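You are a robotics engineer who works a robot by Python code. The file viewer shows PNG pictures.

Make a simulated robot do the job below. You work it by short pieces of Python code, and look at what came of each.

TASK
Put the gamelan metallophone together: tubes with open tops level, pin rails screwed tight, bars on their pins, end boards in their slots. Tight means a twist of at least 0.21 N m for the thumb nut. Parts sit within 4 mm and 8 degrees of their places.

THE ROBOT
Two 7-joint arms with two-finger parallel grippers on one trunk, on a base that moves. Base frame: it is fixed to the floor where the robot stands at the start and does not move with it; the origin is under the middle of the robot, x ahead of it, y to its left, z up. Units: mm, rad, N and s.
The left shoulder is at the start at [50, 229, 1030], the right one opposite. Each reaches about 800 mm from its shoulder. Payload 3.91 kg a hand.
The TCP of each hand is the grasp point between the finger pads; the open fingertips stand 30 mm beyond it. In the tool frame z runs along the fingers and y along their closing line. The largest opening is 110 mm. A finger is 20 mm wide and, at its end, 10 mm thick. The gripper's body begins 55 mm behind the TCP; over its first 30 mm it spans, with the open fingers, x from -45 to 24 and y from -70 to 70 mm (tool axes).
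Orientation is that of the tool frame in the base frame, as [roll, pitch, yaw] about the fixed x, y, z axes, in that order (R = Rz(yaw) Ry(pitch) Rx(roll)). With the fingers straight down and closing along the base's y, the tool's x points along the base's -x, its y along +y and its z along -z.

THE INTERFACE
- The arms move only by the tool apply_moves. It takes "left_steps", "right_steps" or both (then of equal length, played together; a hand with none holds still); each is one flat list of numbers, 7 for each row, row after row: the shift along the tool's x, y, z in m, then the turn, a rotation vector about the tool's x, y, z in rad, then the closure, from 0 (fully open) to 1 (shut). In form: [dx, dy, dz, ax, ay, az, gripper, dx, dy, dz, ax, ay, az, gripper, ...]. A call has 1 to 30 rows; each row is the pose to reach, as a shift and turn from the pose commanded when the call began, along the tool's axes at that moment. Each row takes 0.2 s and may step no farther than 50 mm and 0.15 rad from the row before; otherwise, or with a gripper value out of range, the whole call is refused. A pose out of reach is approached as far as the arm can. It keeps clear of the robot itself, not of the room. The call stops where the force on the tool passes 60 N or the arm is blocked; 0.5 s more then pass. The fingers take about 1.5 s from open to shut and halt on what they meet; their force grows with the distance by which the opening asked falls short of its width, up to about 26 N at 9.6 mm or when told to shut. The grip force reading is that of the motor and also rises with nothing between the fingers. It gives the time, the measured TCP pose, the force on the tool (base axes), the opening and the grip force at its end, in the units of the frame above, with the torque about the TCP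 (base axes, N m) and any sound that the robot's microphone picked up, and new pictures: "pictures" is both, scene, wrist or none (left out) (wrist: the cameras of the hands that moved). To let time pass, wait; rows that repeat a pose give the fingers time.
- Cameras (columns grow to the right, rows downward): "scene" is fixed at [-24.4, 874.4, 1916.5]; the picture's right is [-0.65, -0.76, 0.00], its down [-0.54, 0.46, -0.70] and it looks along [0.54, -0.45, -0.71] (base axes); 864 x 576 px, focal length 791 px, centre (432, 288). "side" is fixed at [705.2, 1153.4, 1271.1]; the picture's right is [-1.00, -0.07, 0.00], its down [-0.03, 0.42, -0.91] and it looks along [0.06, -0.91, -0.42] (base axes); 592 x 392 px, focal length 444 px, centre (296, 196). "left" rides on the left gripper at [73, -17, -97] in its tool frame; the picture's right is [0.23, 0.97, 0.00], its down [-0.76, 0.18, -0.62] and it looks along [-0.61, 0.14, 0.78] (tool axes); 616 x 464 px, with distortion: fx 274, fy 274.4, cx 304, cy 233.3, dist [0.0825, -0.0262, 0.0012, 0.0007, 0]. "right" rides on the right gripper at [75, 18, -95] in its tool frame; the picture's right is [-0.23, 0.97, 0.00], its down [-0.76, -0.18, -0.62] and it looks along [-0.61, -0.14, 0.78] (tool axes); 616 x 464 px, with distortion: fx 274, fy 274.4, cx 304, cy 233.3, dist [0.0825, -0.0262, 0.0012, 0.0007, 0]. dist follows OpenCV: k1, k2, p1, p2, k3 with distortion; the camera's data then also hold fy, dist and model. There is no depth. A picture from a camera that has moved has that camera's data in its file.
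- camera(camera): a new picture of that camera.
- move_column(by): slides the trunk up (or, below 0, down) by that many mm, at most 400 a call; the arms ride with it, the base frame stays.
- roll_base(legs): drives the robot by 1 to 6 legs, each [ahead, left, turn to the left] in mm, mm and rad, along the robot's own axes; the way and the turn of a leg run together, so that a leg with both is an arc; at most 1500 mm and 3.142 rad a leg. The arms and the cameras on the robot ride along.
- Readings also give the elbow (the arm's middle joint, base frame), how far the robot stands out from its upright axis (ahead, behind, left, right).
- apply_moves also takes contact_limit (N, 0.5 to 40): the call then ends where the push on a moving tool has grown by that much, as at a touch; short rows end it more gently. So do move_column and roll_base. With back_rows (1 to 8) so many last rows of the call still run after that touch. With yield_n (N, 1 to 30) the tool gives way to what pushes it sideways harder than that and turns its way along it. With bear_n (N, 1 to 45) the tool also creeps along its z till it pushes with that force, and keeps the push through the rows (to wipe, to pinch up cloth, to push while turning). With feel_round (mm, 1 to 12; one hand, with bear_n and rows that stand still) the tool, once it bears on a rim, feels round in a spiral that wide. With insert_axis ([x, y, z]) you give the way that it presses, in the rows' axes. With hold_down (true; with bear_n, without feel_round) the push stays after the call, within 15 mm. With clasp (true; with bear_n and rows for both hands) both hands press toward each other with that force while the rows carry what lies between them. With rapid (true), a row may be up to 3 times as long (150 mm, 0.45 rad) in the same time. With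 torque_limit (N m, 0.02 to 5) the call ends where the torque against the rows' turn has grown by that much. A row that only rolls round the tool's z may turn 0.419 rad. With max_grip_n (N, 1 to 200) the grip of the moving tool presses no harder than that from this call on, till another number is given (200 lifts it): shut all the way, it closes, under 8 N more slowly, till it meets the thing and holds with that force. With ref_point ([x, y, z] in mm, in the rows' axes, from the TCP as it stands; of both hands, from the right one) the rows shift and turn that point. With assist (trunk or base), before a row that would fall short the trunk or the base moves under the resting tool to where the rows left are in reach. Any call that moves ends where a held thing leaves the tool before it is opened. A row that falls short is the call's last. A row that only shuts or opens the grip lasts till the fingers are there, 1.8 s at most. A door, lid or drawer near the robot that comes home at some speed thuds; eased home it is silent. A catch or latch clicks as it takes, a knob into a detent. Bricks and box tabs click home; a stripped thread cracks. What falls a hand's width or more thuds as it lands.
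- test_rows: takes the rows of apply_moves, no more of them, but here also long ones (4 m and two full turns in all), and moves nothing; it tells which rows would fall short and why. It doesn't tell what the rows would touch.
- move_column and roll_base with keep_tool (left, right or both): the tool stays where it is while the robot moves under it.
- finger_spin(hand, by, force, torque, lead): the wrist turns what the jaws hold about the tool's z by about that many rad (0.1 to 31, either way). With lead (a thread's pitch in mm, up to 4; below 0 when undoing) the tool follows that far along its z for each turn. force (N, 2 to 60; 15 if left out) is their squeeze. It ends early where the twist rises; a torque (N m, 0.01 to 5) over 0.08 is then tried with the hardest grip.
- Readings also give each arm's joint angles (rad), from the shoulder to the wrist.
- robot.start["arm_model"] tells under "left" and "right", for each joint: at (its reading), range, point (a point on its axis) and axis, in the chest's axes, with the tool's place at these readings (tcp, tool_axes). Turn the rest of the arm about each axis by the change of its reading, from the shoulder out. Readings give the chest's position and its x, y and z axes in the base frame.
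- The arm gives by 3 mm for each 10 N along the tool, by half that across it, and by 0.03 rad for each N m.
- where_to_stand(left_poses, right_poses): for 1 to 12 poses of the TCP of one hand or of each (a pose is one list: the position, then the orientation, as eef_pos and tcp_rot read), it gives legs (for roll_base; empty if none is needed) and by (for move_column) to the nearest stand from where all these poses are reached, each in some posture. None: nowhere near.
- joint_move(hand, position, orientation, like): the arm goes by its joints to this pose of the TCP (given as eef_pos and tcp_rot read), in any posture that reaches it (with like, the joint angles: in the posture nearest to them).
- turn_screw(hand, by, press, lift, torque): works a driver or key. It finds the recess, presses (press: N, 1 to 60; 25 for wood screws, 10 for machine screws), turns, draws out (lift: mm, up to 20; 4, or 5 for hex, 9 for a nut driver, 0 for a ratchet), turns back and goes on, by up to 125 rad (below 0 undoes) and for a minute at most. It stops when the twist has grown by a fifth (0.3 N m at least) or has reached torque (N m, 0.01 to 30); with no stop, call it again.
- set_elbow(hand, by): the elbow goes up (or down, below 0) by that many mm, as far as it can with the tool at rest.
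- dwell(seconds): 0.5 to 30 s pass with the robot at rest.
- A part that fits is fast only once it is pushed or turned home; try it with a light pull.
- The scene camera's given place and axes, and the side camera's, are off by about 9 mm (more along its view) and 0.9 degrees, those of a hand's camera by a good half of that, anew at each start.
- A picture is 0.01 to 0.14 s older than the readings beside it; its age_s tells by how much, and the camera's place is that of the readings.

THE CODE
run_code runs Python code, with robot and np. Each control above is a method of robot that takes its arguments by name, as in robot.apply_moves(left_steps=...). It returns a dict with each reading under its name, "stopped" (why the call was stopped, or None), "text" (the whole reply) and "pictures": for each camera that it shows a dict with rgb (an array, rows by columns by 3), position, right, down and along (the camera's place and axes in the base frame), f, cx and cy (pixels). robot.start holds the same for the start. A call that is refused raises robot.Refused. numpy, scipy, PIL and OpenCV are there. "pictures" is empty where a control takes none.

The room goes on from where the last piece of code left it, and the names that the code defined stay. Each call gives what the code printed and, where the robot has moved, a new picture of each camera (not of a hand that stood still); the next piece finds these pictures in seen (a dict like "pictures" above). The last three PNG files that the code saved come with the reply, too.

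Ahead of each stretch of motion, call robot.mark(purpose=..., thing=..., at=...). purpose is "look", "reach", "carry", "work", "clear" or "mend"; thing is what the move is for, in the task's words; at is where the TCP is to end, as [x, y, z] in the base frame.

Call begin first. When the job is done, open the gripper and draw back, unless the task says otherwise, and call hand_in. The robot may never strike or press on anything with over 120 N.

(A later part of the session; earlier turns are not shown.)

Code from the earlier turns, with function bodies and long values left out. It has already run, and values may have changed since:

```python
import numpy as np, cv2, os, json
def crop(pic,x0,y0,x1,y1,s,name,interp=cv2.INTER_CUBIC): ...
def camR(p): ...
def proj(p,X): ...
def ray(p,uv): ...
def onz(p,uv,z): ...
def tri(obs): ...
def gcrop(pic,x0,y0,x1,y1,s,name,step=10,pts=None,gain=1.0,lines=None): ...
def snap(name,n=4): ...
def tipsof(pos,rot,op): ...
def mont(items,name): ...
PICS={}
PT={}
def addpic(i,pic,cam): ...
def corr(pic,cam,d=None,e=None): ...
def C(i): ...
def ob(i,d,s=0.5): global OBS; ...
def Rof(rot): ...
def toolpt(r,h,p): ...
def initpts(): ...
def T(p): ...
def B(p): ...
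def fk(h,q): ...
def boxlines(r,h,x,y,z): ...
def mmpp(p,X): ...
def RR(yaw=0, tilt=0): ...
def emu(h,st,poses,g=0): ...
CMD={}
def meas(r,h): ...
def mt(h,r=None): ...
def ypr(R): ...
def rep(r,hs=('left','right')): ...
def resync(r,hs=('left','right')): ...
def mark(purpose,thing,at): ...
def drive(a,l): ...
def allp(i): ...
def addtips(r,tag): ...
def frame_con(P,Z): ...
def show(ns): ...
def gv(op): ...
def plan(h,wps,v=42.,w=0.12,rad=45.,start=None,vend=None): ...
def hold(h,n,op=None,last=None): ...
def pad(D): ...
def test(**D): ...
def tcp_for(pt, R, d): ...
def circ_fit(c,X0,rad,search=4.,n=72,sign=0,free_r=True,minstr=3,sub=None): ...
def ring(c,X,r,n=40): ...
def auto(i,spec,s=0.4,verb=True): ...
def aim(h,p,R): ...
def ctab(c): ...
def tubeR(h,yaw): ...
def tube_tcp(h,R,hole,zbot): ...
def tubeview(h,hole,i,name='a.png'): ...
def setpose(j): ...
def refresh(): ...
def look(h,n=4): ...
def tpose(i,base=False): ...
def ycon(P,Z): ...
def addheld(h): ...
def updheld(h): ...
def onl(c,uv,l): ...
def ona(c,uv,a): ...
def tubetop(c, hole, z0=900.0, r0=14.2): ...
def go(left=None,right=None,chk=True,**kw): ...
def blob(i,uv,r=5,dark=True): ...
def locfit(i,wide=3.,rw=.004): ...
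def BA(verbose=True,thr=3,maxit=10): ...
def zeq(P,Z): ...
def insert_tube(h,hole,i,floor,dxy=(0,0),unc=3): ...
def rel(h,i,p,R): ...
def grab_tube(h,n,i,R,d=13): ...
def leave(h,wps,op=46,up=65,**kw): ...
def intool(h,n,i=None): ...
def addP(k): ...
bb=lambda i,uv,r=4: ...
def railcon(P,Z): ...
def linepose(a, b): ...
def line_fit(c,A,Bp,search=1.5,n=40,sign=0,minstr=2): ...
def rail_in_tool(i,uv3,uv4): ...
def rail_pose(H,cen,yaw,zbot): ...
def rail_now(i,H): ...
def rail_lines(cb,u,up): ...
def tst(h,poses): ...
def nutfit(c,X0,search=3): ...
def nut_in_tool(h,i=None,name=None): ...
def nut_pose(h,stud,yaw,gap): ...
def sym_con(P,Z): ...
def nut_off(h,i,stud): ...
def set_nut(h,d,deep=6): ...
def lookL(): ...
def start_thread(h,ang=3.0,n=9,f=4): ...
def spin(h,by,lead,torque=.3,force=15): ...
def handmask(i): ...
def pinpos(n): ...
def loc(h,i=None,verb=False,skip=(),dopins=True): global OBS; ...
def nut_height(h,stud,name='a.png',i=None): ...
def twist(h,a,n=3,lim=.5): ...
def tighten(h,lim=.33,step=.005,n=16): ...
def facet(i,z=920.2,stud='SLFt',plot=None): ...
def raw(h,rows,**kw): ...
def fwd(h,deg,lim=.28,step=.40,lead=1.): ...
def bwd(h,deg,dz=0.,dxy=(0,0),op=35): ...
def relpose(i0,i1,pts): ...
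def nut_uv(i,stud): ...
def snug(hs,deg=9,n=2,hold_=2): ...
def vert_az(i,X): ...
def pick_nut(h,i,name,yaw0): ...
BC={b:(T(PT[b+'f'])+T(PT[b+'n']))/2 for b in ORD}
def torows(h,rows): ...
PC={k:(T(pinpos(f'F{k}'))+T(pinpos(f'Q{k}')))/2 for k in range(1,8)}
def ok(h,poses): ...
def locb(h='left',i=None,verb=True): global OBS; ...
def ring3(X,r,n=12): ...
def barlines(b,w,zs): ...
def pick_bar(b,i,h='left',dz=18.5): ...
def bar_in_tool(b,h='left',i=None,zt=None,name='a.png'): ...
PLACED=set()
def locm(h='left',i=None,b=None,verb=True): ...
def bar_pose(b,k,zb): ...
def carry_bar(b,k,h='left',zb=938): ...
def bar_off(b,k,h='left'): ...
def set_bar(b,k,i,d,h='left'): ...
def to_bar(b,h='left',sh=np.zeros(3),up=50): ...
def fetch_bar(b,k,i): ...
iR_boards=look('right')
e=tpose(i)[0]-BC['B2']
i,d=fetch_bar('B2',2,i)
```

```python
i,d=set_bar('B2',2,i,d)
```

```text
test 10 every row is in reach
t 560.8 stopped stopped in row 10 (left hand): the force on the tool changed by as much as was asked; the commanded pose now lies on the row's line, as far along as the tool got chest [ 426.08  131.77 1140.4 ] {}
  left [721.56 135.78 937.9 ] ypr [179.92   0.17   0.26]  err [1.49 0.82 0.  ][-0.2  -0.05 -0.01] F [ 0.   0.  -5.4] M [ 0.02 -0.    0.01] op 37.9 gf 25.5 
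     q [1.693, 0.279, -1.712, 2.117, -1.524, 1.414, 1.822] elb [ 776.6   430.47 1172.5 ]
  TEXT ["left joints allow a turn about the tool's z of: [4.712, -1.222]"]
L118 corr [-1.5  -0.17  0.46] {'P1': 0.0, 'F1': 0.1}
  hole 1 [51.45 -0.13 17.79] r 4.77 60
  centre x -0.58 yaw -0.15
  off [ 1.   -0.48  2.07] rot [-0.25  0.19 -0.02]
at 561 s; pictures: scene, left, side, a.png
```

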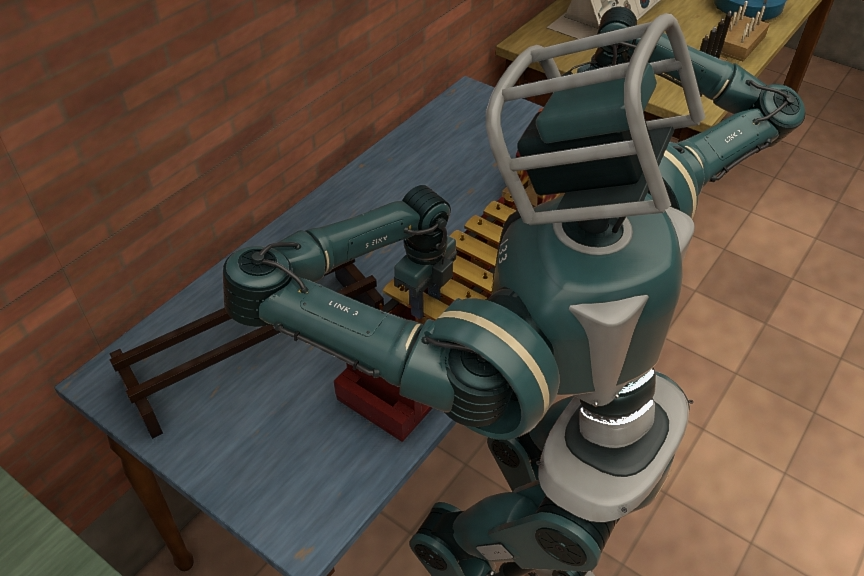

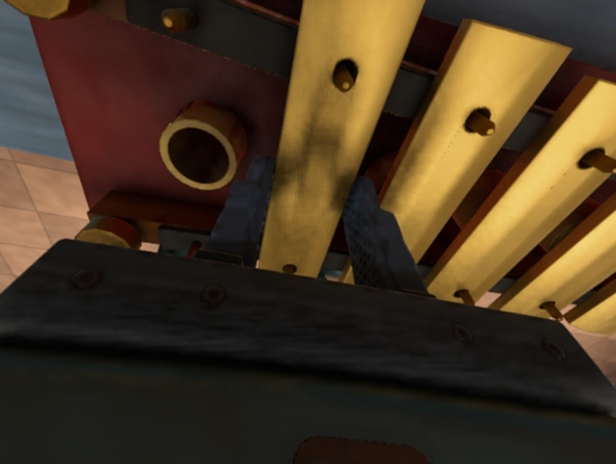

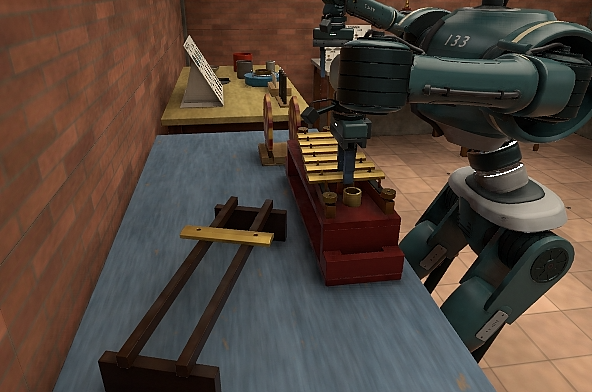

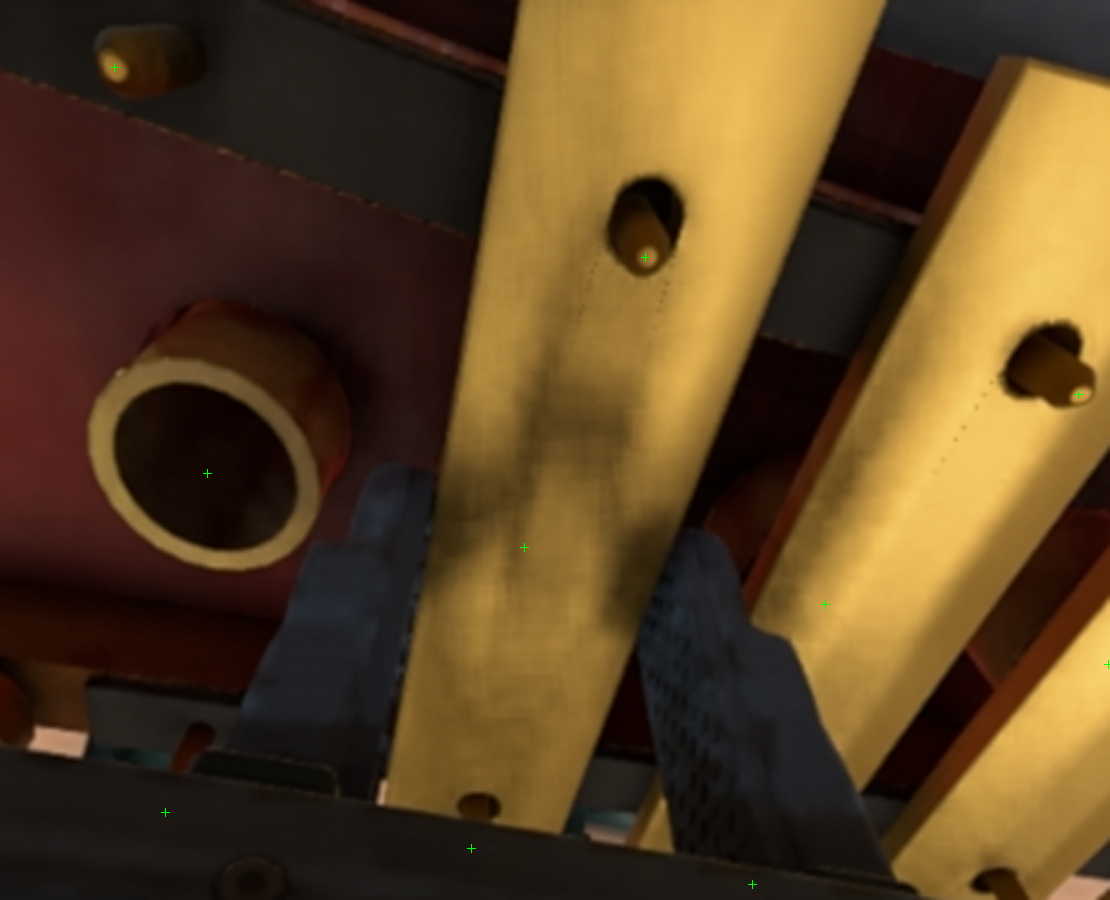

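```python
PLACED.add(2); r=to_bar('B5'); i=locb('left'); e=tpose(i)[0]-BC['B5']; print(e); assert np.hypot(*e[:2])<6
i,d=fetch_bar('B5',1,i)
```

```text
test 12 every row is in reach
t 564.0 stopped None chest [ 425.86  131.72 1140.4 ] {}
  left [971.08 239.76 922.5 ] ypr [160.44  -0.    -0.15]  err [ 0.94  0.43 -0.24][ 0.14 -0.05 -0.26] F [ 0.43  0.93 -0.4 ] M [-0.01  0.01  0.  ] op 52.2 gf 0.1 
     q [1.585, 0.389, -1.682, 1.293, -1.529, 1.473, 0.557] elb [ 768.91  460.18 1142.6 ]
  TEXT ["left joints allow a turn about the tool's z of: [3.491, -2.443]"]
L119 corr [-1.92  0.12  0.05] {'B5f': 0.3, 'B5n': 0.6}
[-0.55  0.17 61.96]
test 6 every row is in reach
t 566.0 stopped None chest [ 425.88  131.82 1140.4 ] {}
  left [971.82 239.37 879.2 ] ypr [160.9   -0.    -0.03]  err [ 1.12  0.22 -0.08][ 0.12 -0.04 -0.09] F [-0.17  0.14 -0.2 ] M [-0.01 -0.01  0.01] op 38.0 gf 26.0 
     q [1.513, 0.375, -1.709, 1.262, -1.573, 1.401, 0.557] elb [ 769.48  454.39 1119.8 ]
  TEXT ["left joints allow a turn about the tool's z of: [3.491, -2.443]"]
no landmarks
grip depth 18.65405646804959
  hole 1 [54.19  0.18 18.65] r 4.92 63
  centre x -0.62 yaw 0.19
test 11 every row is in reach
t 568.6 stopped None chest [ 426.08  131.77 1140.5 ] {}
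  left [719.78 192.25 967.  ] ypr [179.81  -0.11   0.15]  err [0.14 0.79 0.35][-0.15 -0.11 -0.12] F [ 0.49 -0.12 -5.  ] M [0.   0.02 0.01] op 38.0 gf 26.0 
     q [1.742, 0.487, -1.662, 2.257, -1.463, 1.464, 1.752] elb [ 755.43  487.99 1184.3 ]
  TEXT ["left joints allow a turn about the tool's z of: [4.712, -1.222]"]
L121 corr [-1.46  0.07  0.2 ] {'SLF': 0.1}
  hole 1 [54.12  0.09 18.65] r 4.72 72
  centre x -0.69 yaw 0.1
  off [-1.03  0.13 29.58] rot [-0.16 -0.15 -0.17]
at 569 s; pictures: scene, left, side, a.png
```

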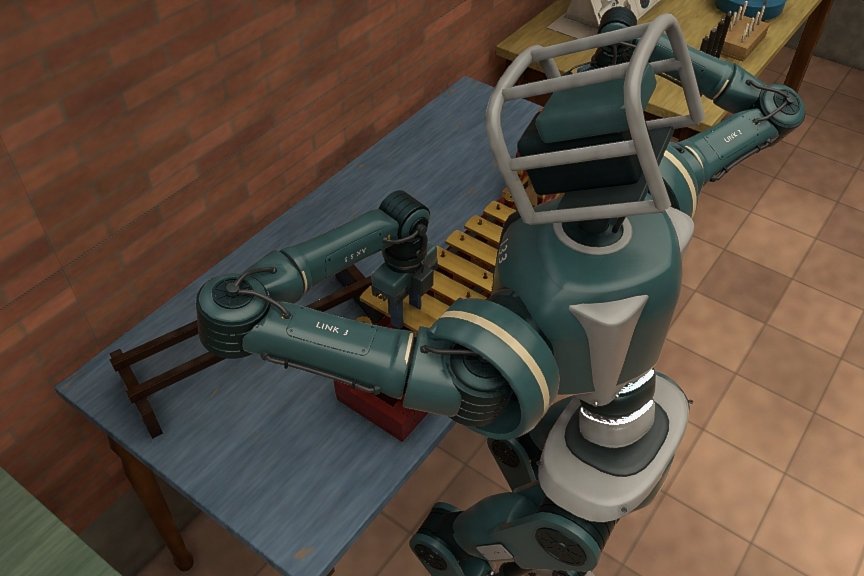

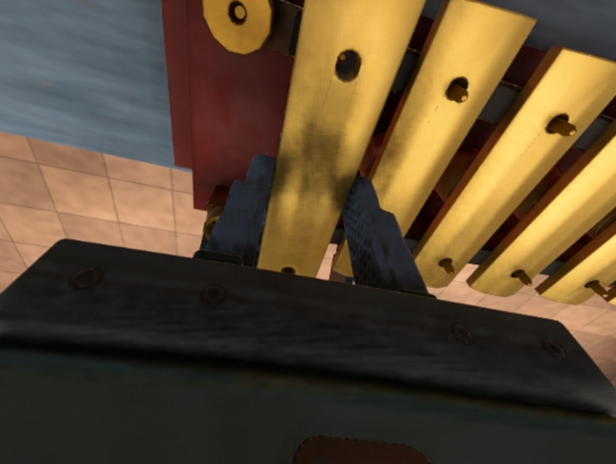

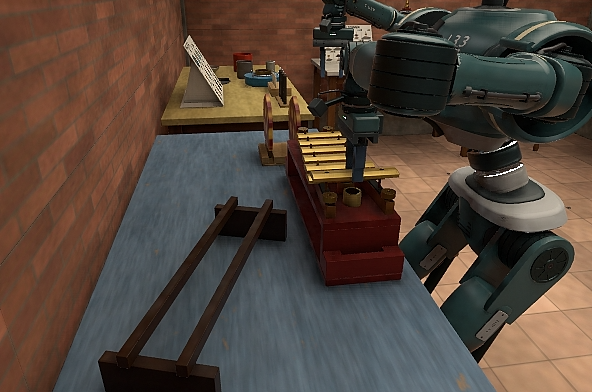

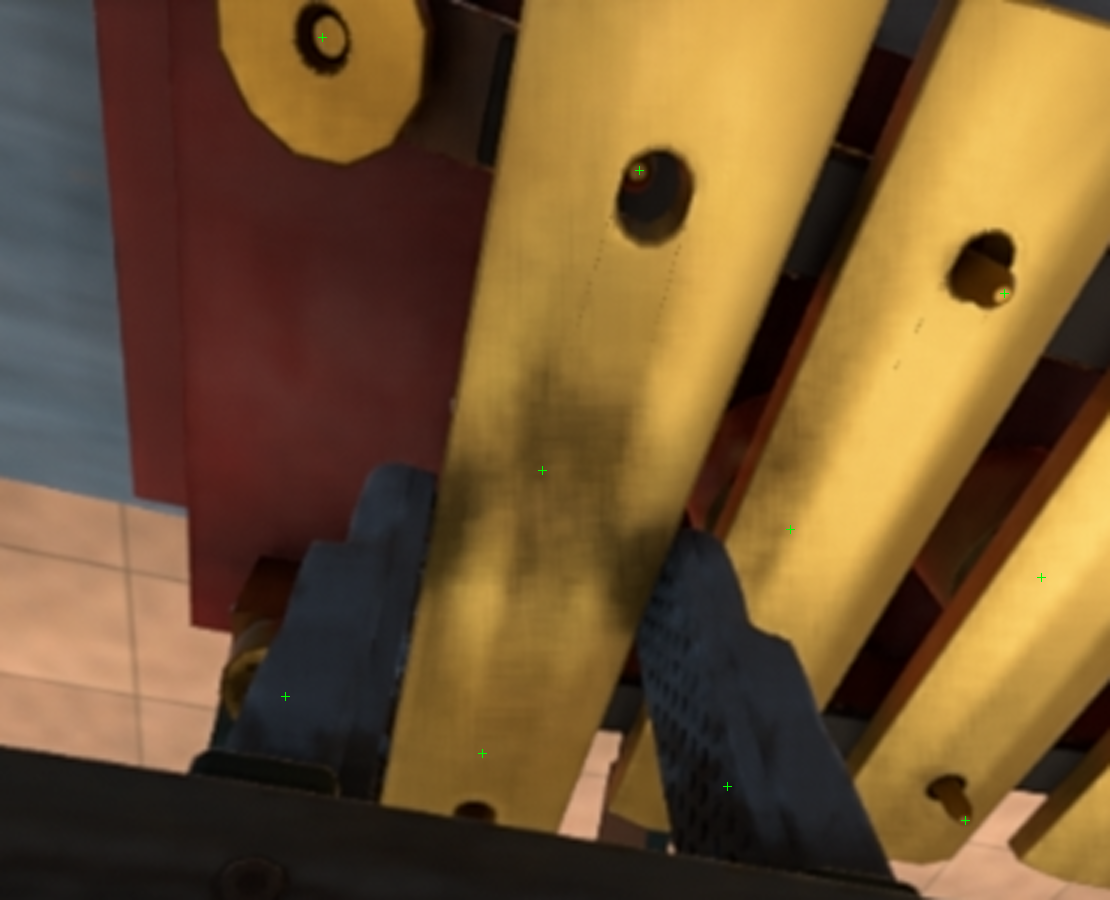

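```python
PC[1]=PC[1]-[.6,0,0]; i,d=set_bar('B5',1,i,d); PC[1]=PC[1]+[.6,0,0]
```

```text
test 10 every row is in reach
t 571.0 stopped stopped in row 9 (left hand): the force on the tool changed by as much as was asked; the commanded pose now lies on the row's line, as far along as the tool got chest [ 426.1   131.87 1140.5 ] {}
  left [721.15 191.1  939.1 ] ypr [179.81   0.23  -0.21]  err [ 1.08 -0.24  0.  ][ 0.05  0.08 -0.29] F [-0.98  0.65 -5.8 ] M [-0.01 -0.03 -0.01] op 38.0 gf 26.2 
     q [1.689, 0.478, -1.717, 2.248, -1.541, 1.436, 1.756] elb [ 756.73  488.29 1168.  ]
  TEXT ["left joints allow a turn about the tool's z of: [4.712, -1.222]"]
L122 corr [-0.59  1.05  0.27] {'SLF': 0.1}
  hole 1 [54.05  0.21 18.66] r 4.78 67
  centre x -0.76 yaw 0.23
  off [1.17 0.1  1.54] rot [ 0.27  0.21 -0.15]
at 571 s; pictures: scene, left, side, a.png
```

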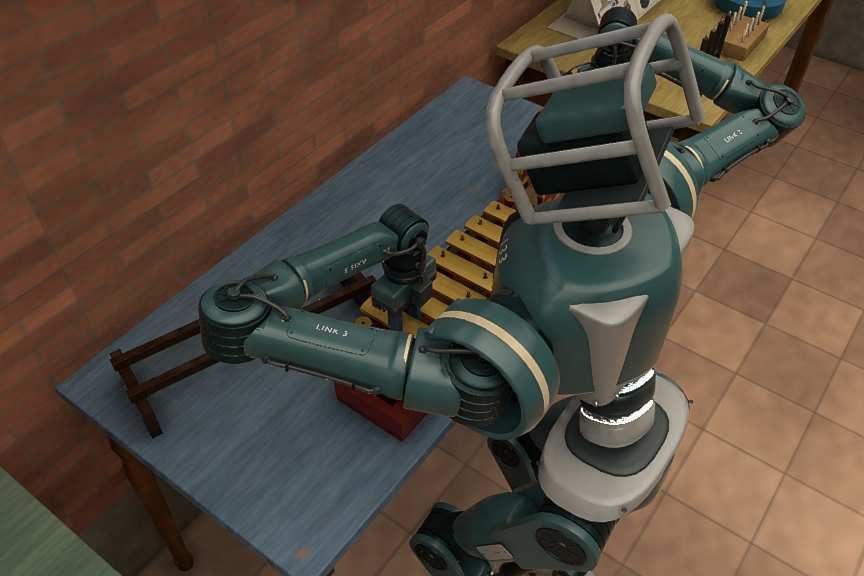

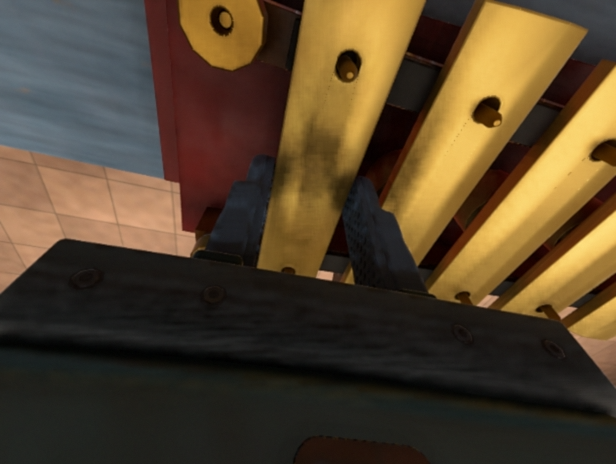

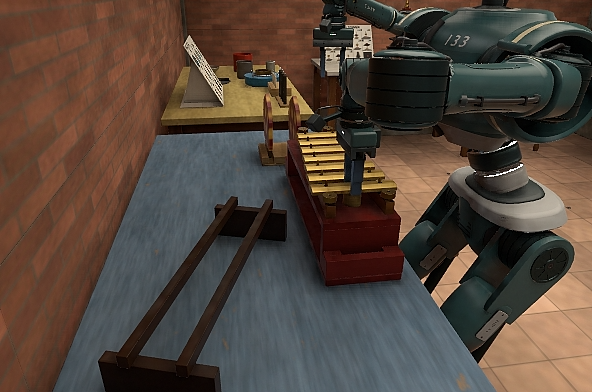

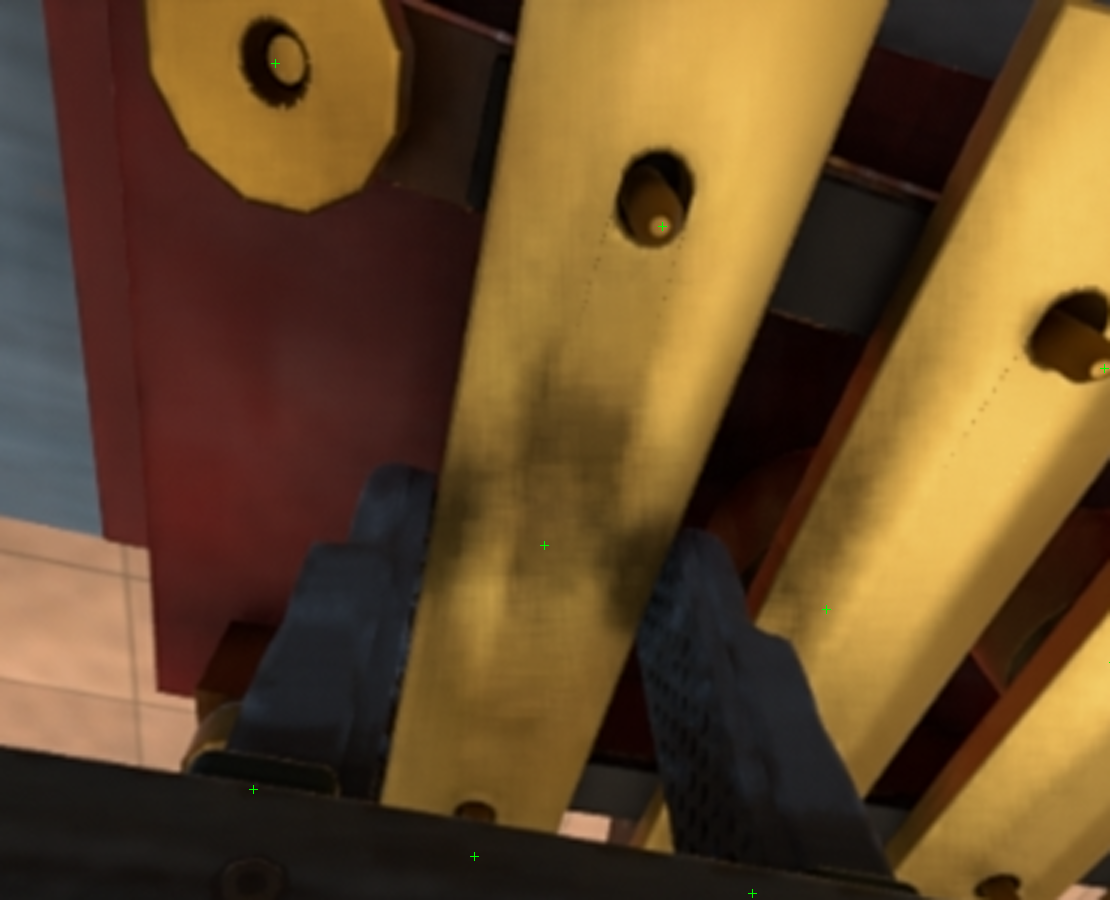

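```python
print({k:T(v).round(1).tolist() for k,v in PT.items() if not(k[0] in 'BPFQHN' and k[1].isdigit())})
print(list(PICS))
gcrop(C(iR_boards),340,0,616,240,4,'a.png',step=20,gain=1.2)
print(tpose(iR_boards))
```

```text
{'FLf': [794.0, 267.8, 878.9], 'FLn': [645.4, 267.2, 879.0], 'FRf': [792.2, -220.9, 879.0], 'KLf': [794.0, 302.2, 818.6], 'KLfb': [794.0, 302.2, 763.7], 'KLn': [645.5, 302.9, 818.6], 'KLnb': [645.6, 302.8, 763.7], 'SLFb': [776.7, 235.3, 879.0], 'SLFt': [776.7, 235.3, 914.9], 'SLNb': [662.1, 235.7, 879.0], 'SLNt': [662.1, 235.8, 915.0], 'SRFb': [752.3, -188.2, 878.9], 'SRFt': [752.3, -188.2, 915.0], 'SRNb': [683.1, -187.9, 878.9], 'SRNt': [683.1, -187.8, 914.9], 'Ta': [777.8, 455.5, 866.4], 'Tb': [690.1, 438.6, 830.1], 'Tc': [898.5, -4.5, 884.8], 'Td': [862.5, -81.5, 857.5], 'Te': [897.6, -158.2, 848.4], 'Tf': [949.9, -345.9, 839.0], 'Tg': [1093.4, -267.1, 875.4], 'FRn': [643.0, -220.4, 878.9], 'RAl': [999.9, -24.5, 785.1], 'RAr': [1019.8, -448.2, 785.1], 'RBl': [887.8, -231.2, 785.1], 'RBr': [885.2, -655.7, 785.1], 'Tc_h': [899.4, -4.8, 884.6], 'Tg_h': [1094.3, -268.0, 875.4], 'Ap4': [1009.8, -236.4, 810.4], 'Ap5': [1012.5, -292.4, 810.4], 'Ap6': [1015.1, -348.4, 810.4], 'Ap7': [1017.7, -404.3, 810.4], 'Bb1': [887.5, -275.2, 789.0], 'Bb2': [887.2, -331.7, 789.0], 'Bb3': [886.9, -387.7, 789.0], 'Bb4': [886.6, -443.6, 789.0], 'Bp1': [887.5, -275.2, 810.4], 'Bp2': [887.2, -331.6, 810.3], 'Bp3': [886.9, -387.7, 810.4], 'Bp4': [886.5, -443.7, 810.4], 'Bp5': [886.2, -499.5, 810.4], 'Ebf': [895.9, -215.2, 763.6], 'Ebn': [878.9, -215.1, 763.6], 'Etf': [896.0, -215.3, 785.2], 'Etn': [878.9, -215.2, 785.2], 'Ap2': [1004.6, -124.3, 810.4], 'Ap3': [1007.2, -180.3, 810.4], 'KRf': [791.7, -255.5, 818.6], 'KRn': [643.3, -254.9, 818.6], 'OLf': [760.4, 283.5, 818.6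], 'OLn': [678.8, 283.8, 818.6], 'ORf': [758.4, -236.5, 818.6], 'ORn': [676.7, -236.2, 818.6]}
['sc0', 'sd0', 'L0', 'R0', 'L1', 'R1', 'sc1', 'sd1', 'L2', 'R3', 'L4', 'R5', 'L6', 'L0f', 'R0f', 'L4f', 'R5f', 'L7', 'L8', 'R9', 'L10', 'L11', 'R12', 'R13', 'L14', 'L15', 'R16', 'L17', 'R18', 'R19', 'R20', 'R21', 'L22', 'R23', 'R24', 'R25', 'R26', 'R27', 'L28', 'R29', 'R30', 'R31', 'R32', 'R33', 'R34', 'L35', 'R36', 'L37', 'tmp', 'R38', 'R39', 'L40', 'L41', 'R42', 'L43', 'R44', 'L45', 'R46', 'L47', 'L48', 'L49', 'L50', 'L51', 'L52', 'L53', 'R54', 'L55', 'L56', 'R57', 'R58', 'R59', 'R60', 'R61', 'R62', 'R63', 'R64', 'R65', 'R66', 'R67', 'L68', 'L69', 'R70', 'L71', 'L72', 'L73', 'L74', 'L75', 'L76', 'L77', 'L78', 'L79', 'L80', 'L81', 'L82', 'L83', 'L84', 'L85', 'L86', 'L87', 'L88', 'L89', 'L90', 'L91', 'L92', 'L93', 'L94', 'L95', 'L96', 'L97', 'L98', 'L99', 'L100', 'L101', 'L102', 'L103', 'L104', 'L105', 'L106', 'R107', 'L108', 'L109', 'L110', 'L111', 'L112', 'L113', 'L114', 'L115', 'L116', 'L117', 'L118', 'L119', 'L120', 'L121', 'L122']
(array([ 648.27, -306.9 , 1066.14]), array([[ 0.27,  0.96,  0.  ],
       [ 0.96, -0.27,  0.  ],
       [ 0.  ,  0.  , -1.  ]]))
at 571 s; pictures: a.png
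```

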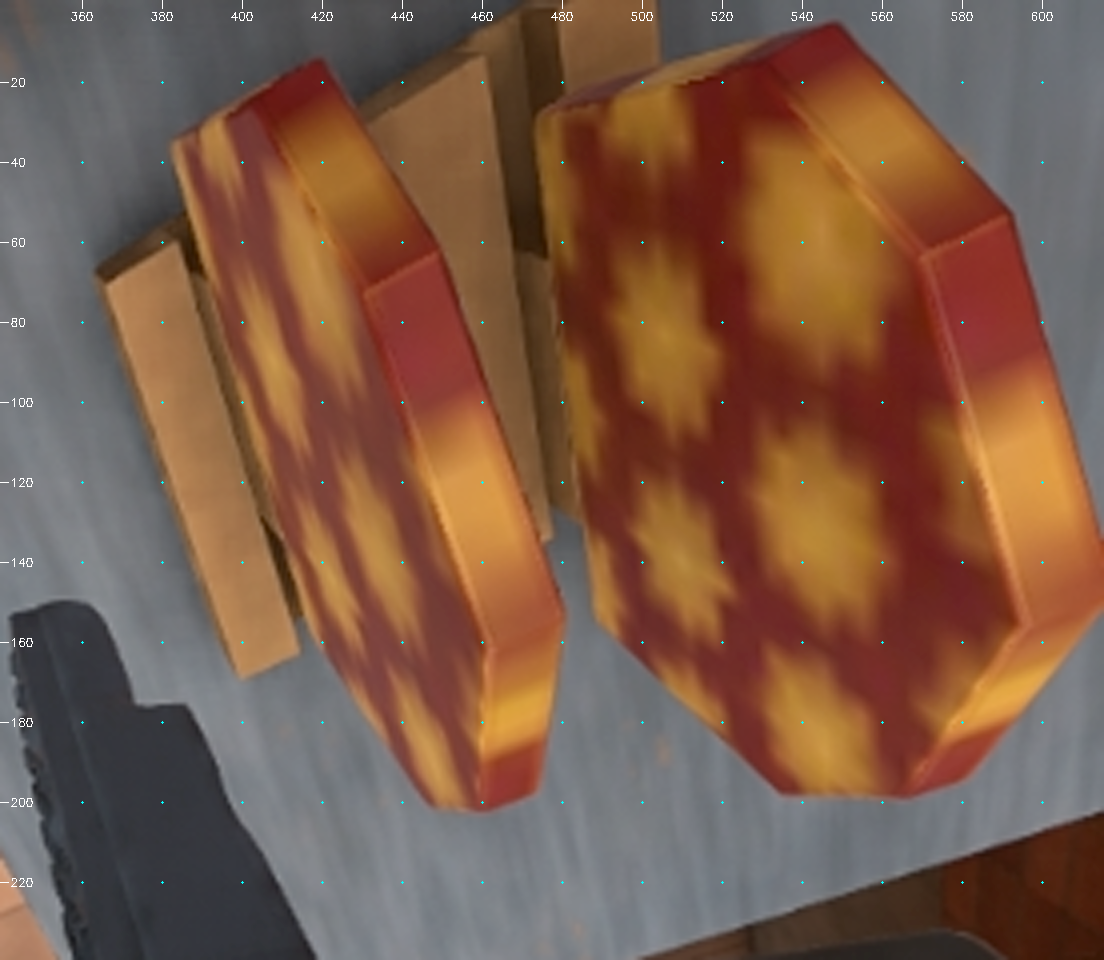

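```python
c=C('R107')
UV={'WBnl':(430.3,71.5),'WBfl':(449,62.3),'WBnr':(462,161),'WBfr':(480.3,152),'WAnl':(570.5,64),'WAfl':(592.5,53.5),'WAnr':(596,155.5)}
X0={n:onz(c,uv,965) for n,uv in UV.items()}
for n,X in X0.items(): print(n,T(X))
for j in PICS:
    if j=='tmp' or j.endswith('f'): continue
    cj=C(j); H,W=cj['rgb'].shape[:2]; m=handmask(j) if j[0] in 'LR' else np.zeros((H,W),bool); s=[]
    for n,X in X0.items():
        v=X-cj['position']; u,w=proj(cj,X)[0]
        if v@cj['along']>30 and 0<u<W-1 and 0<w<H-1 and not m[int(w),int(u)] and ray(cj,(u,w))[0]@v/np.linalg.norm(v)>.9999: s.append(n)
    if s: print(j,T(cj['position']).round(0),s)
```

```text
WBnl [ 732.35 -312.87  965.  ]
WBfl [ 742.78 -313.57  965.  ]
WBnr [ 739.79 -381.97  965.  ]
WBfr [ 751.9 -381.1  965. ]
WAnl [ 803.13 -349.43  965.  ]
WAfl [ 813.7  -349.46  965.  ]
WAnr [ 820.12 -422.85  965.  ]
sc0 [ 176.  868. 1921.] ['WBnl', 'WBfl', 'WBnr', 'WBfr', 'WAnl', 'WAfl', 'WAnr']
sd0 [ 960.  964. 1275.] ['WBnl', 'WBfl', 'WBnr', 'WBfr', 'WAnl', 'WAfl', 'WAnr']
R1 [ 759. -142. 1246.] ['WBnl', 'WBfl', 'WBnr', 'WBfr', 'WAnl', 'WAfl', 'WAnr']
sc1 [ 176.  868. 1921.] ['WBnl', 'WBfl', 'WBnr', 'WBfr', 'WAnl', 'WAfl', 'WAnr']
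sd1 [ 960.  964. 1275.] ['WBnl', 'WBfl', 'WBnr', 'WBfr', 'WAnl', 'WAfl', 'WAnr']
R31 [ 921. -380. 1024.] ['WAnr']
R107 [ 680. -250. 1161.] ['WBnl', 'WBfl', 'WBnr', 'WBfr', 'WAnl', 'WAfl', 'WAnr']
at 571 s; pictures: none, as the robot has not moved
```

```python
for j,nm,s in (('R1','a.png',5),('sc1','b.png',8),('sd1','c.png',9)):
    cj=C(j); uv=proj(cj,np.array(list(X0.values())+[B((747,-300,780)),B((826,-500,780)),B((747,-470,870)),B((826,-340,870))])); x0,y0=np.maximum(uv.min(0)-18,0).astype(int); x1,y1=(uv.max(0)+18).astype(int)
    print(j,x0,y0,x1,y1); gcrop(cj,x0,y0,min(x1,cj['rgb'].shape[1]),min(y1,cj['rgb'].shape[0]),s,nm,step=10,gain=1.3)
```

```text
R1 0 4 205 173
sc1 499 92 597 238
sd1 247 75 320 179
at 571 s; pictures: a.png, b.png, c.png
```

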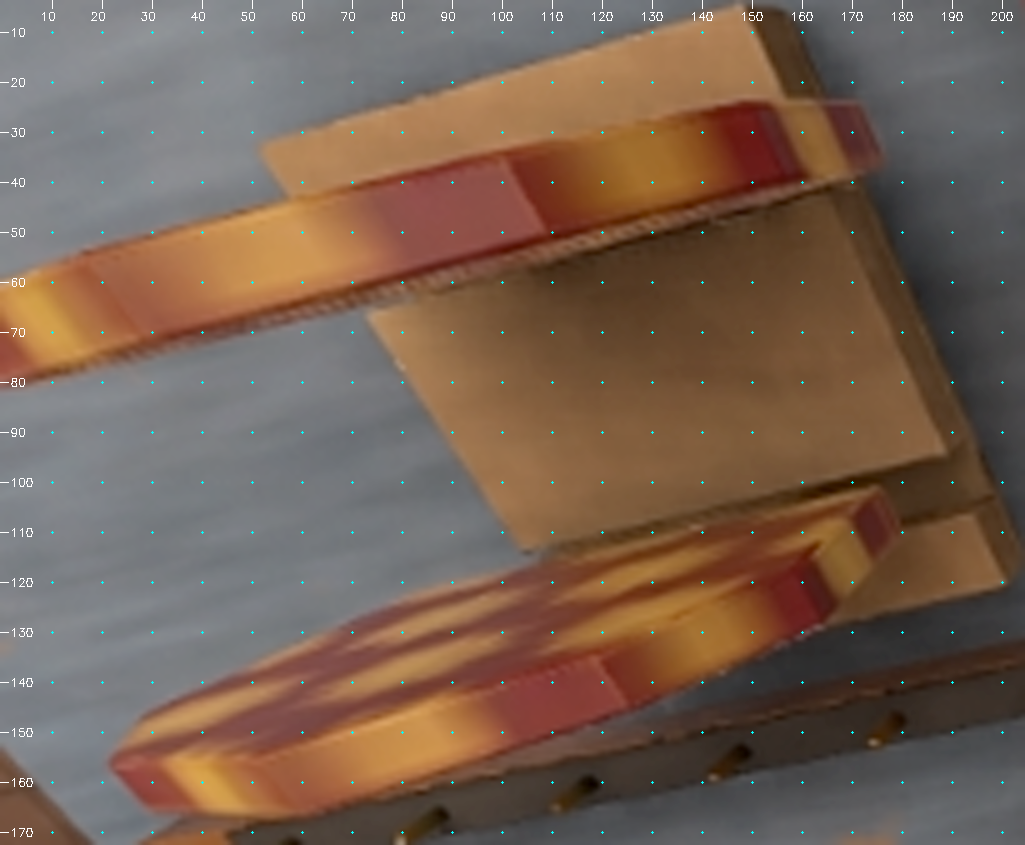

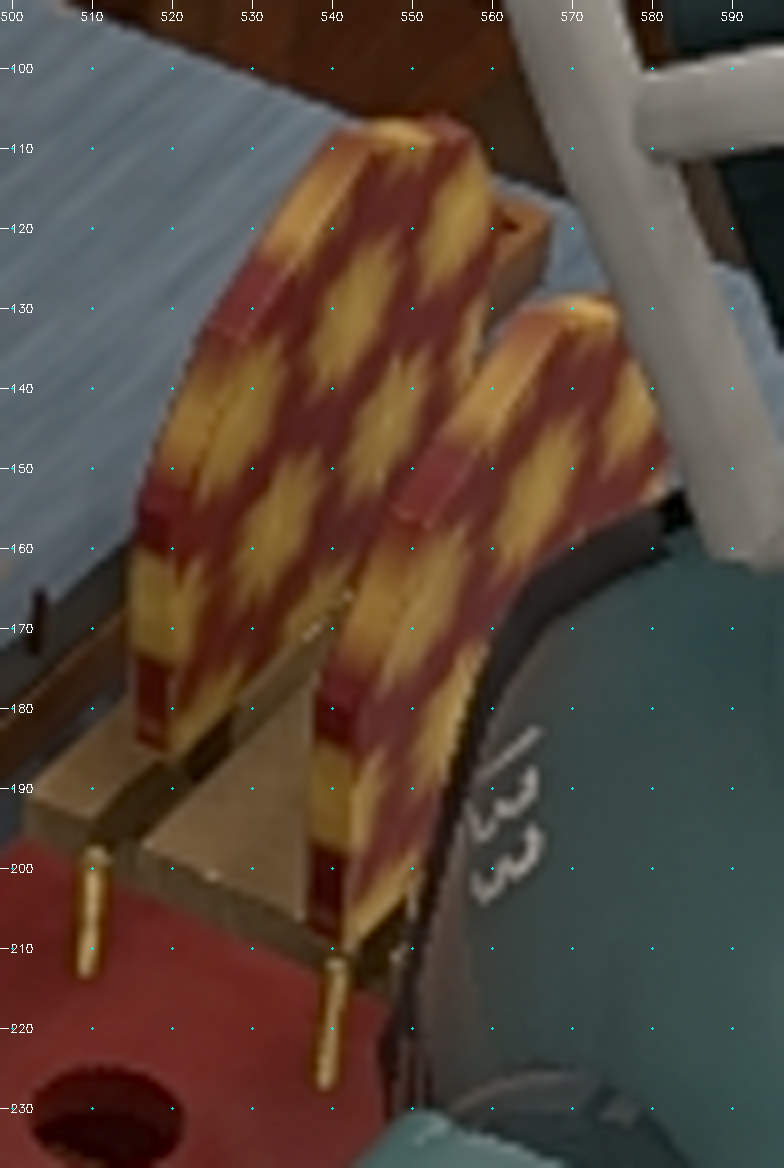

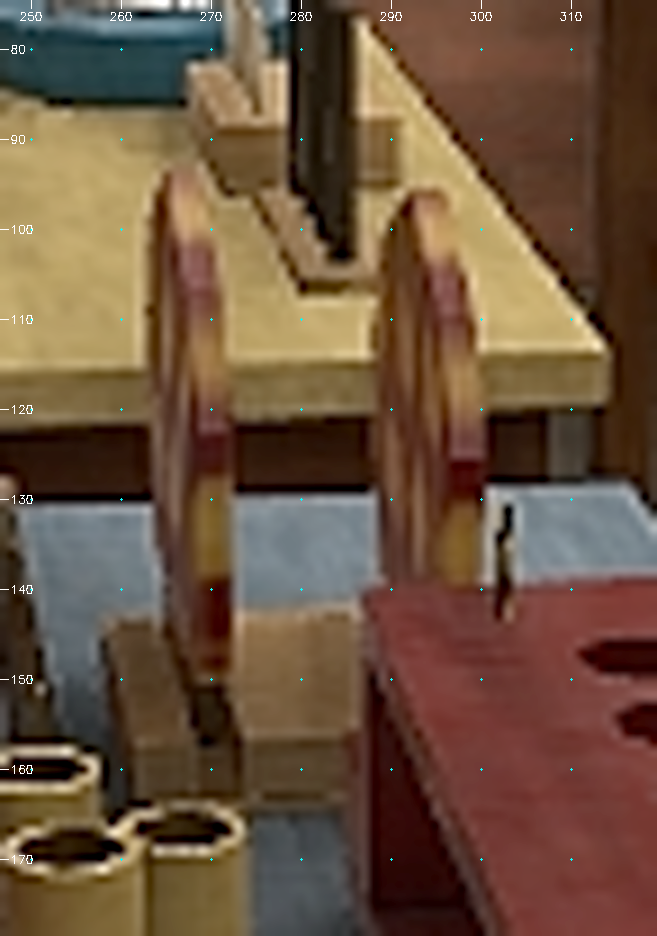

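```python
def trix(d):
    A=np.zeros((3,3)); bb_=np.zeros(3); L=[]
    for j,uv in d.items():
        c=C(j); v=ray(c,uv)[0]; o=c['position']; w=1. if j[0] in 'LR' else .25; M=(np.eye(3)-np.outer(v,v)); A+=w*M; bb_+=w*M@o; L.append((M,o))
    X=np.linalg.solve(A,bb_); return T(X),[round(float(np.linalg.norm(M@(X-o))),1) for M,o in L]
D={'Bnl':{'R107':(430.3,71.5),'R1':(125,145),'sc1':(552,157.5)},'Bfl':{'R107':(449,62.3),'R1':(119.3,134.3),'sc1':(547.5,155.5)},
'Bnr':{'R107':(462,161),'R1':(59,167),'sc1':(569,132)},'Bfr':{'R107':(480.3,152),'R1':(50,155.5),'sc1':(564,130.5)},
'Bn_sl':{'R107':(403,23.5),'R1':(167,126)},'Bf_sl':{'R107':(420,14.5),'R1':(162,115)},'Bn_ll':{'R107':(382.5,36),'R1':(179.5,109),'sc1':(541.5,210)},
'Bn_sr':{'R107':(459,202),'R1':(29.5,165)},'Bf_sr':{'R107':(473,197.5),'R1':(21.5,156)},
'Anl':{'R107':(570.5,64),'R1':(108.5,50),'sc1':(529,134.5)},'Afl':{'R107':(592.5,53.5),'R1':(99.7,34.7),'sc1':(524,132.5)},'Anr':{'R107':(596,155.5),'R1':(27.5,71),'sc1':(545,109.5)},
'An_sl':{'R107':(529,14.5),'R1':(160.5,38.5)},'Af_sl':{'R107':(548,5),'R1':(154,24)},'An_ll':{'R107':(473.5,28),'R1':(176.5,36),'sc1':(519.5,185.5)}}
WB={}
for n,d in D.items(): WB[n],e=trix(d); print(n,WB[n],e)
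for n,uv in {'st_nl':(366,70.5),'st_nr':(400,169),'g1a_l':(383.5,60),'g1a_r':(414.5,162.5),'g1b_l':(432,30),'g2a_l':(460,13),'g2a_r':(477.5,134)}.items(): print(n,T(onz(C('R107'),uv,788)))
for n,uv in {'fl':(148,4.5),'fr':(51.5,33),'mid_fr':(73,66.5),'mid_nr':(104.5,113.5),'mid_nl':(189,94.5),'near_fl':(195,106.5),'near_nl':(201,120.5)}.items(): print(n,T(onz(C('R1'),uv,788)))
```

```text
Bnl [ 777.61 -331.81  950.57] [41.4, 50.7, 38.7]
Bfl [ 784.37 -341.93  932.62] [33.0, 38.9, 26.3]
Bnr [ 788.92 -420.52  941.34] [42.0, 49.2, 31.9]
Bfr [ 796.32 -434.62  924.15] [32.4, 35.7, 20.4]
Bn_sl [ 770.58 -286.57  963.65] [45.0, 45.0]
Bf_sl [ 779.22 -300.77  923.49] [34.9, 34.9]
Bn_ll [ 776.72 -318.66  826.24] [42.4, 52.1, 41.6]
Bn_sr [ 783.48 -454.85  943.33] [44.9, 44.9]
Bf_sr [ 805.81 -536.47  860.45] [33.2, 33.2]
Anl [ 759.71 -297.   1017.31] [23.3, 18.9, 27.0]
Afl [ 753.5  -284.99 1037.01] [25.0, 19.1, 38.2]
Anr [ 754.6  -327.85 1049.5 ] [15.4, 12.6, 16.8]
An_sl [ 758.33 -276.6   993.79] [25.7, 25.7]
Af_sl [ 750.59 -267.01 1019.9 ] [27.1, 27.1]
An_ll [ 767.99 -295.06  896.43] [29.1, 24.7, 31.2]
st_nl [ 715.77 -332.19  788.  ]
st_nr [ 715.98 -471.23  788.  ]
g1a_l [ 736.37 -332.38  788.  ]
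g1a_r [ 736.4  -471.43  788.  ]
g1b_l [ 788.86 -332.15  788.  ]
g2a_l [ 816.34 -332.25  788.  ]
g2a_r [ 816.58 -471.86  788.  ]
fl [ 716.24 -333.1   788.  ]
fr [ 716.14 -471.49  788.  ]
mid_fr [ 754.13 -472.15  788.  ]
mid_nr [ 816.67 -471.82  788.  ]
mid_nl [ 818.14 -333.16  788.  ]
near_fl [ 835.02 -332.39  788.  ]
near_nl [ 855.63 -332.95  788.  ]
at 571 s; pictures: none, as the robot has not moved
```

```python
D={'Bnl':{'R107':(430.3,71.5),'R1':(99.7,34.7),'sc1':(552,157.5)},'Bfl':{'R107':(449,62.3),'R1':(108.5,50),'sc1':(547.5,155.5)},
'Bnr':{'R107':(462,161),'R1':(17,56),'sc1':(569,132)},'Bfr':{'R107':(480.3,152),'R1':(27.5,71),'sc1':(564,130.5)},
'Bn_sl':{'R107':(403,23.5),'R1':(154,24)},'Bf_sl':{'R107':(420,14.5),'R1':(160.5,38.5)},'Bn_ll':{'R107':(382.5,36),'R1':(172,24.5),'sc1':(541.5,210)},
'Anl':{'R107':(570.5,64),'R1':(119.3,134.3),'sc1':(529,134.5)},'Afl':{'R107':(592.5,53.5),'R1':(125,145),'sc1':(524,132.5)},'Anr':{'R107':(596,155.5),'R1':(50,155.5),'sc1':(545,109.5)},
'An_sl':{'R107':(529,14.5),'R1':(162,115)},'Af_sl':{'R107':(548,5),'R1':(167,126)},'An_ll':{'R107':(473.5,28),'R1':(175,101),'sc1':(519.5,185.5)},
'An_sr':{'R107':(566,199),'R1':(21.5,156)},'Af_sr':{'R107':(581,194),'R1':(29.5,165)},'An_lr':{'R107':(535,198),'R1':(27,146.5)},'An_tr':{'R107':(488,152.5),'R1':(79,124.5)}}
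WB={}
for n,d in D.items(): WB[n],e=trix(d); print(n,WB[n],e)
```

```text
Bnl [ 739.49 -321.65  939.59] [0.7, 0.8, 0.4]
Bfl [ 750.95 -322.21  939.3 ] [0.3, 0.4, 0.7]
Bnr [ 739.7  -382.    966.23] [0.7, 0.6, 1.1]
Bfr [ 750.84 -380.27  968.  ] [1.0, 1.1, 1.7]
Bn_sl [ 740.57 -294.32  889.07] [0.8, 0.8]
Bf_sl [ 752.67 -295.05  888.87] [1.4, 1.4]
Bn_ll [ 739.85 -307.94  806.28] [0.9, 0.8, 1.5]
Anl [ 819.52 -362.74  938.23] [0.4, 0.2, 0.8]
Afl [ 830.82 -362.54  939.52] [0.3, 0.5, 1.5]
Anr [ 818.42 -421.01  967.99] [0.6, 0.6, 0.1]
An_sl [ 819.09 -332.72  894.34] [2.0, 2.0]
Af_sl [ 831.73 -333.96  893.42] [1.6, 1.6]
An_ll [ 818.26 -346.27  811.32] [0.9, 0.8, 1.1]
An_sr [ 818.65 -479.89  940.53] [0.1, 0.1]
Af_sr [ 829.52 -480.3   940.39] [0.1, 0.1]
An_lr [ 817.32 -506.33  900.65] [0.9, 0.9]
An_tr [ 816.58 -489.97  818.37] [4.9, 4.9]
at 571 s; pictures: none, as the robot has not moved
```

```python
PLACED.add(1)
o=hold('left',2,44); p0=CMD['left'][0]
L=o+plan('left',[(p0+[0,0,52],None,45),((720,340,1000),RR(225,8),70),((720,455,945),RR(270,25),90)],start=o[-1],rad=[22,45])
hov=np.array([745.3,-381,1014.])
Rr=hold('right',4)+plan('right',[(hov+[-10,8,25],RR(-91),40),(hov,RR(-90),40)],v=25,rad=20)
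mark('reach','end board',hov)
r=go(left=L,right=Rr)
iB=look('right'); iL=look('left')
c=C(iB); gcrop(c,130,0,560,300,3,'a.png',step=20,gain=1.2,pts=proj(c,np.array([B(v) for v in WB.values()])))
```

```text
test 19 every row is in reach
t 575.7 stopped None chest [ 425.88  131.82 1140.1 ] {}
  left [720.28 455.08 945.1 ] ypr [-90.07  25.04   0.15]  err [0.28 0.08 0.1 ][-0.04 -0.13 -0.  ] F [-0.13  0.75 -0.1 ] M [-0.03 -0.01  0.01] op 90.2 gf 0.0 
     q [1.602, 1.707, -1.682, 2.241, -1.239, 1.295, 2.04] elb [ 451.47  672.05 1136.  ]
  right [ 744.87 -381.93 1013.1 ] ypr [-89.95  -0.    -0.09]  err [-0.43 -0.93 -0.9 ][-0.    0.09  0.05] F [-0.12  0.34  0.  ] M [ 0.    0.01 -0.04] op 40.3 gf 0.0 
     q [1.318, 1.728, -1.145, 1.859, -1.482, 1.728, -1.424] elb [ 449.21 -405.12 1157.2 ]
  TEXT ["left joints allow a turn about the tool's z of: [5.061, -0.873]", "right joints allow a turn about the tool's z of: [4.363, -1.571]"]
at 576 s; pictures: scene, right, left, side, a.png
```

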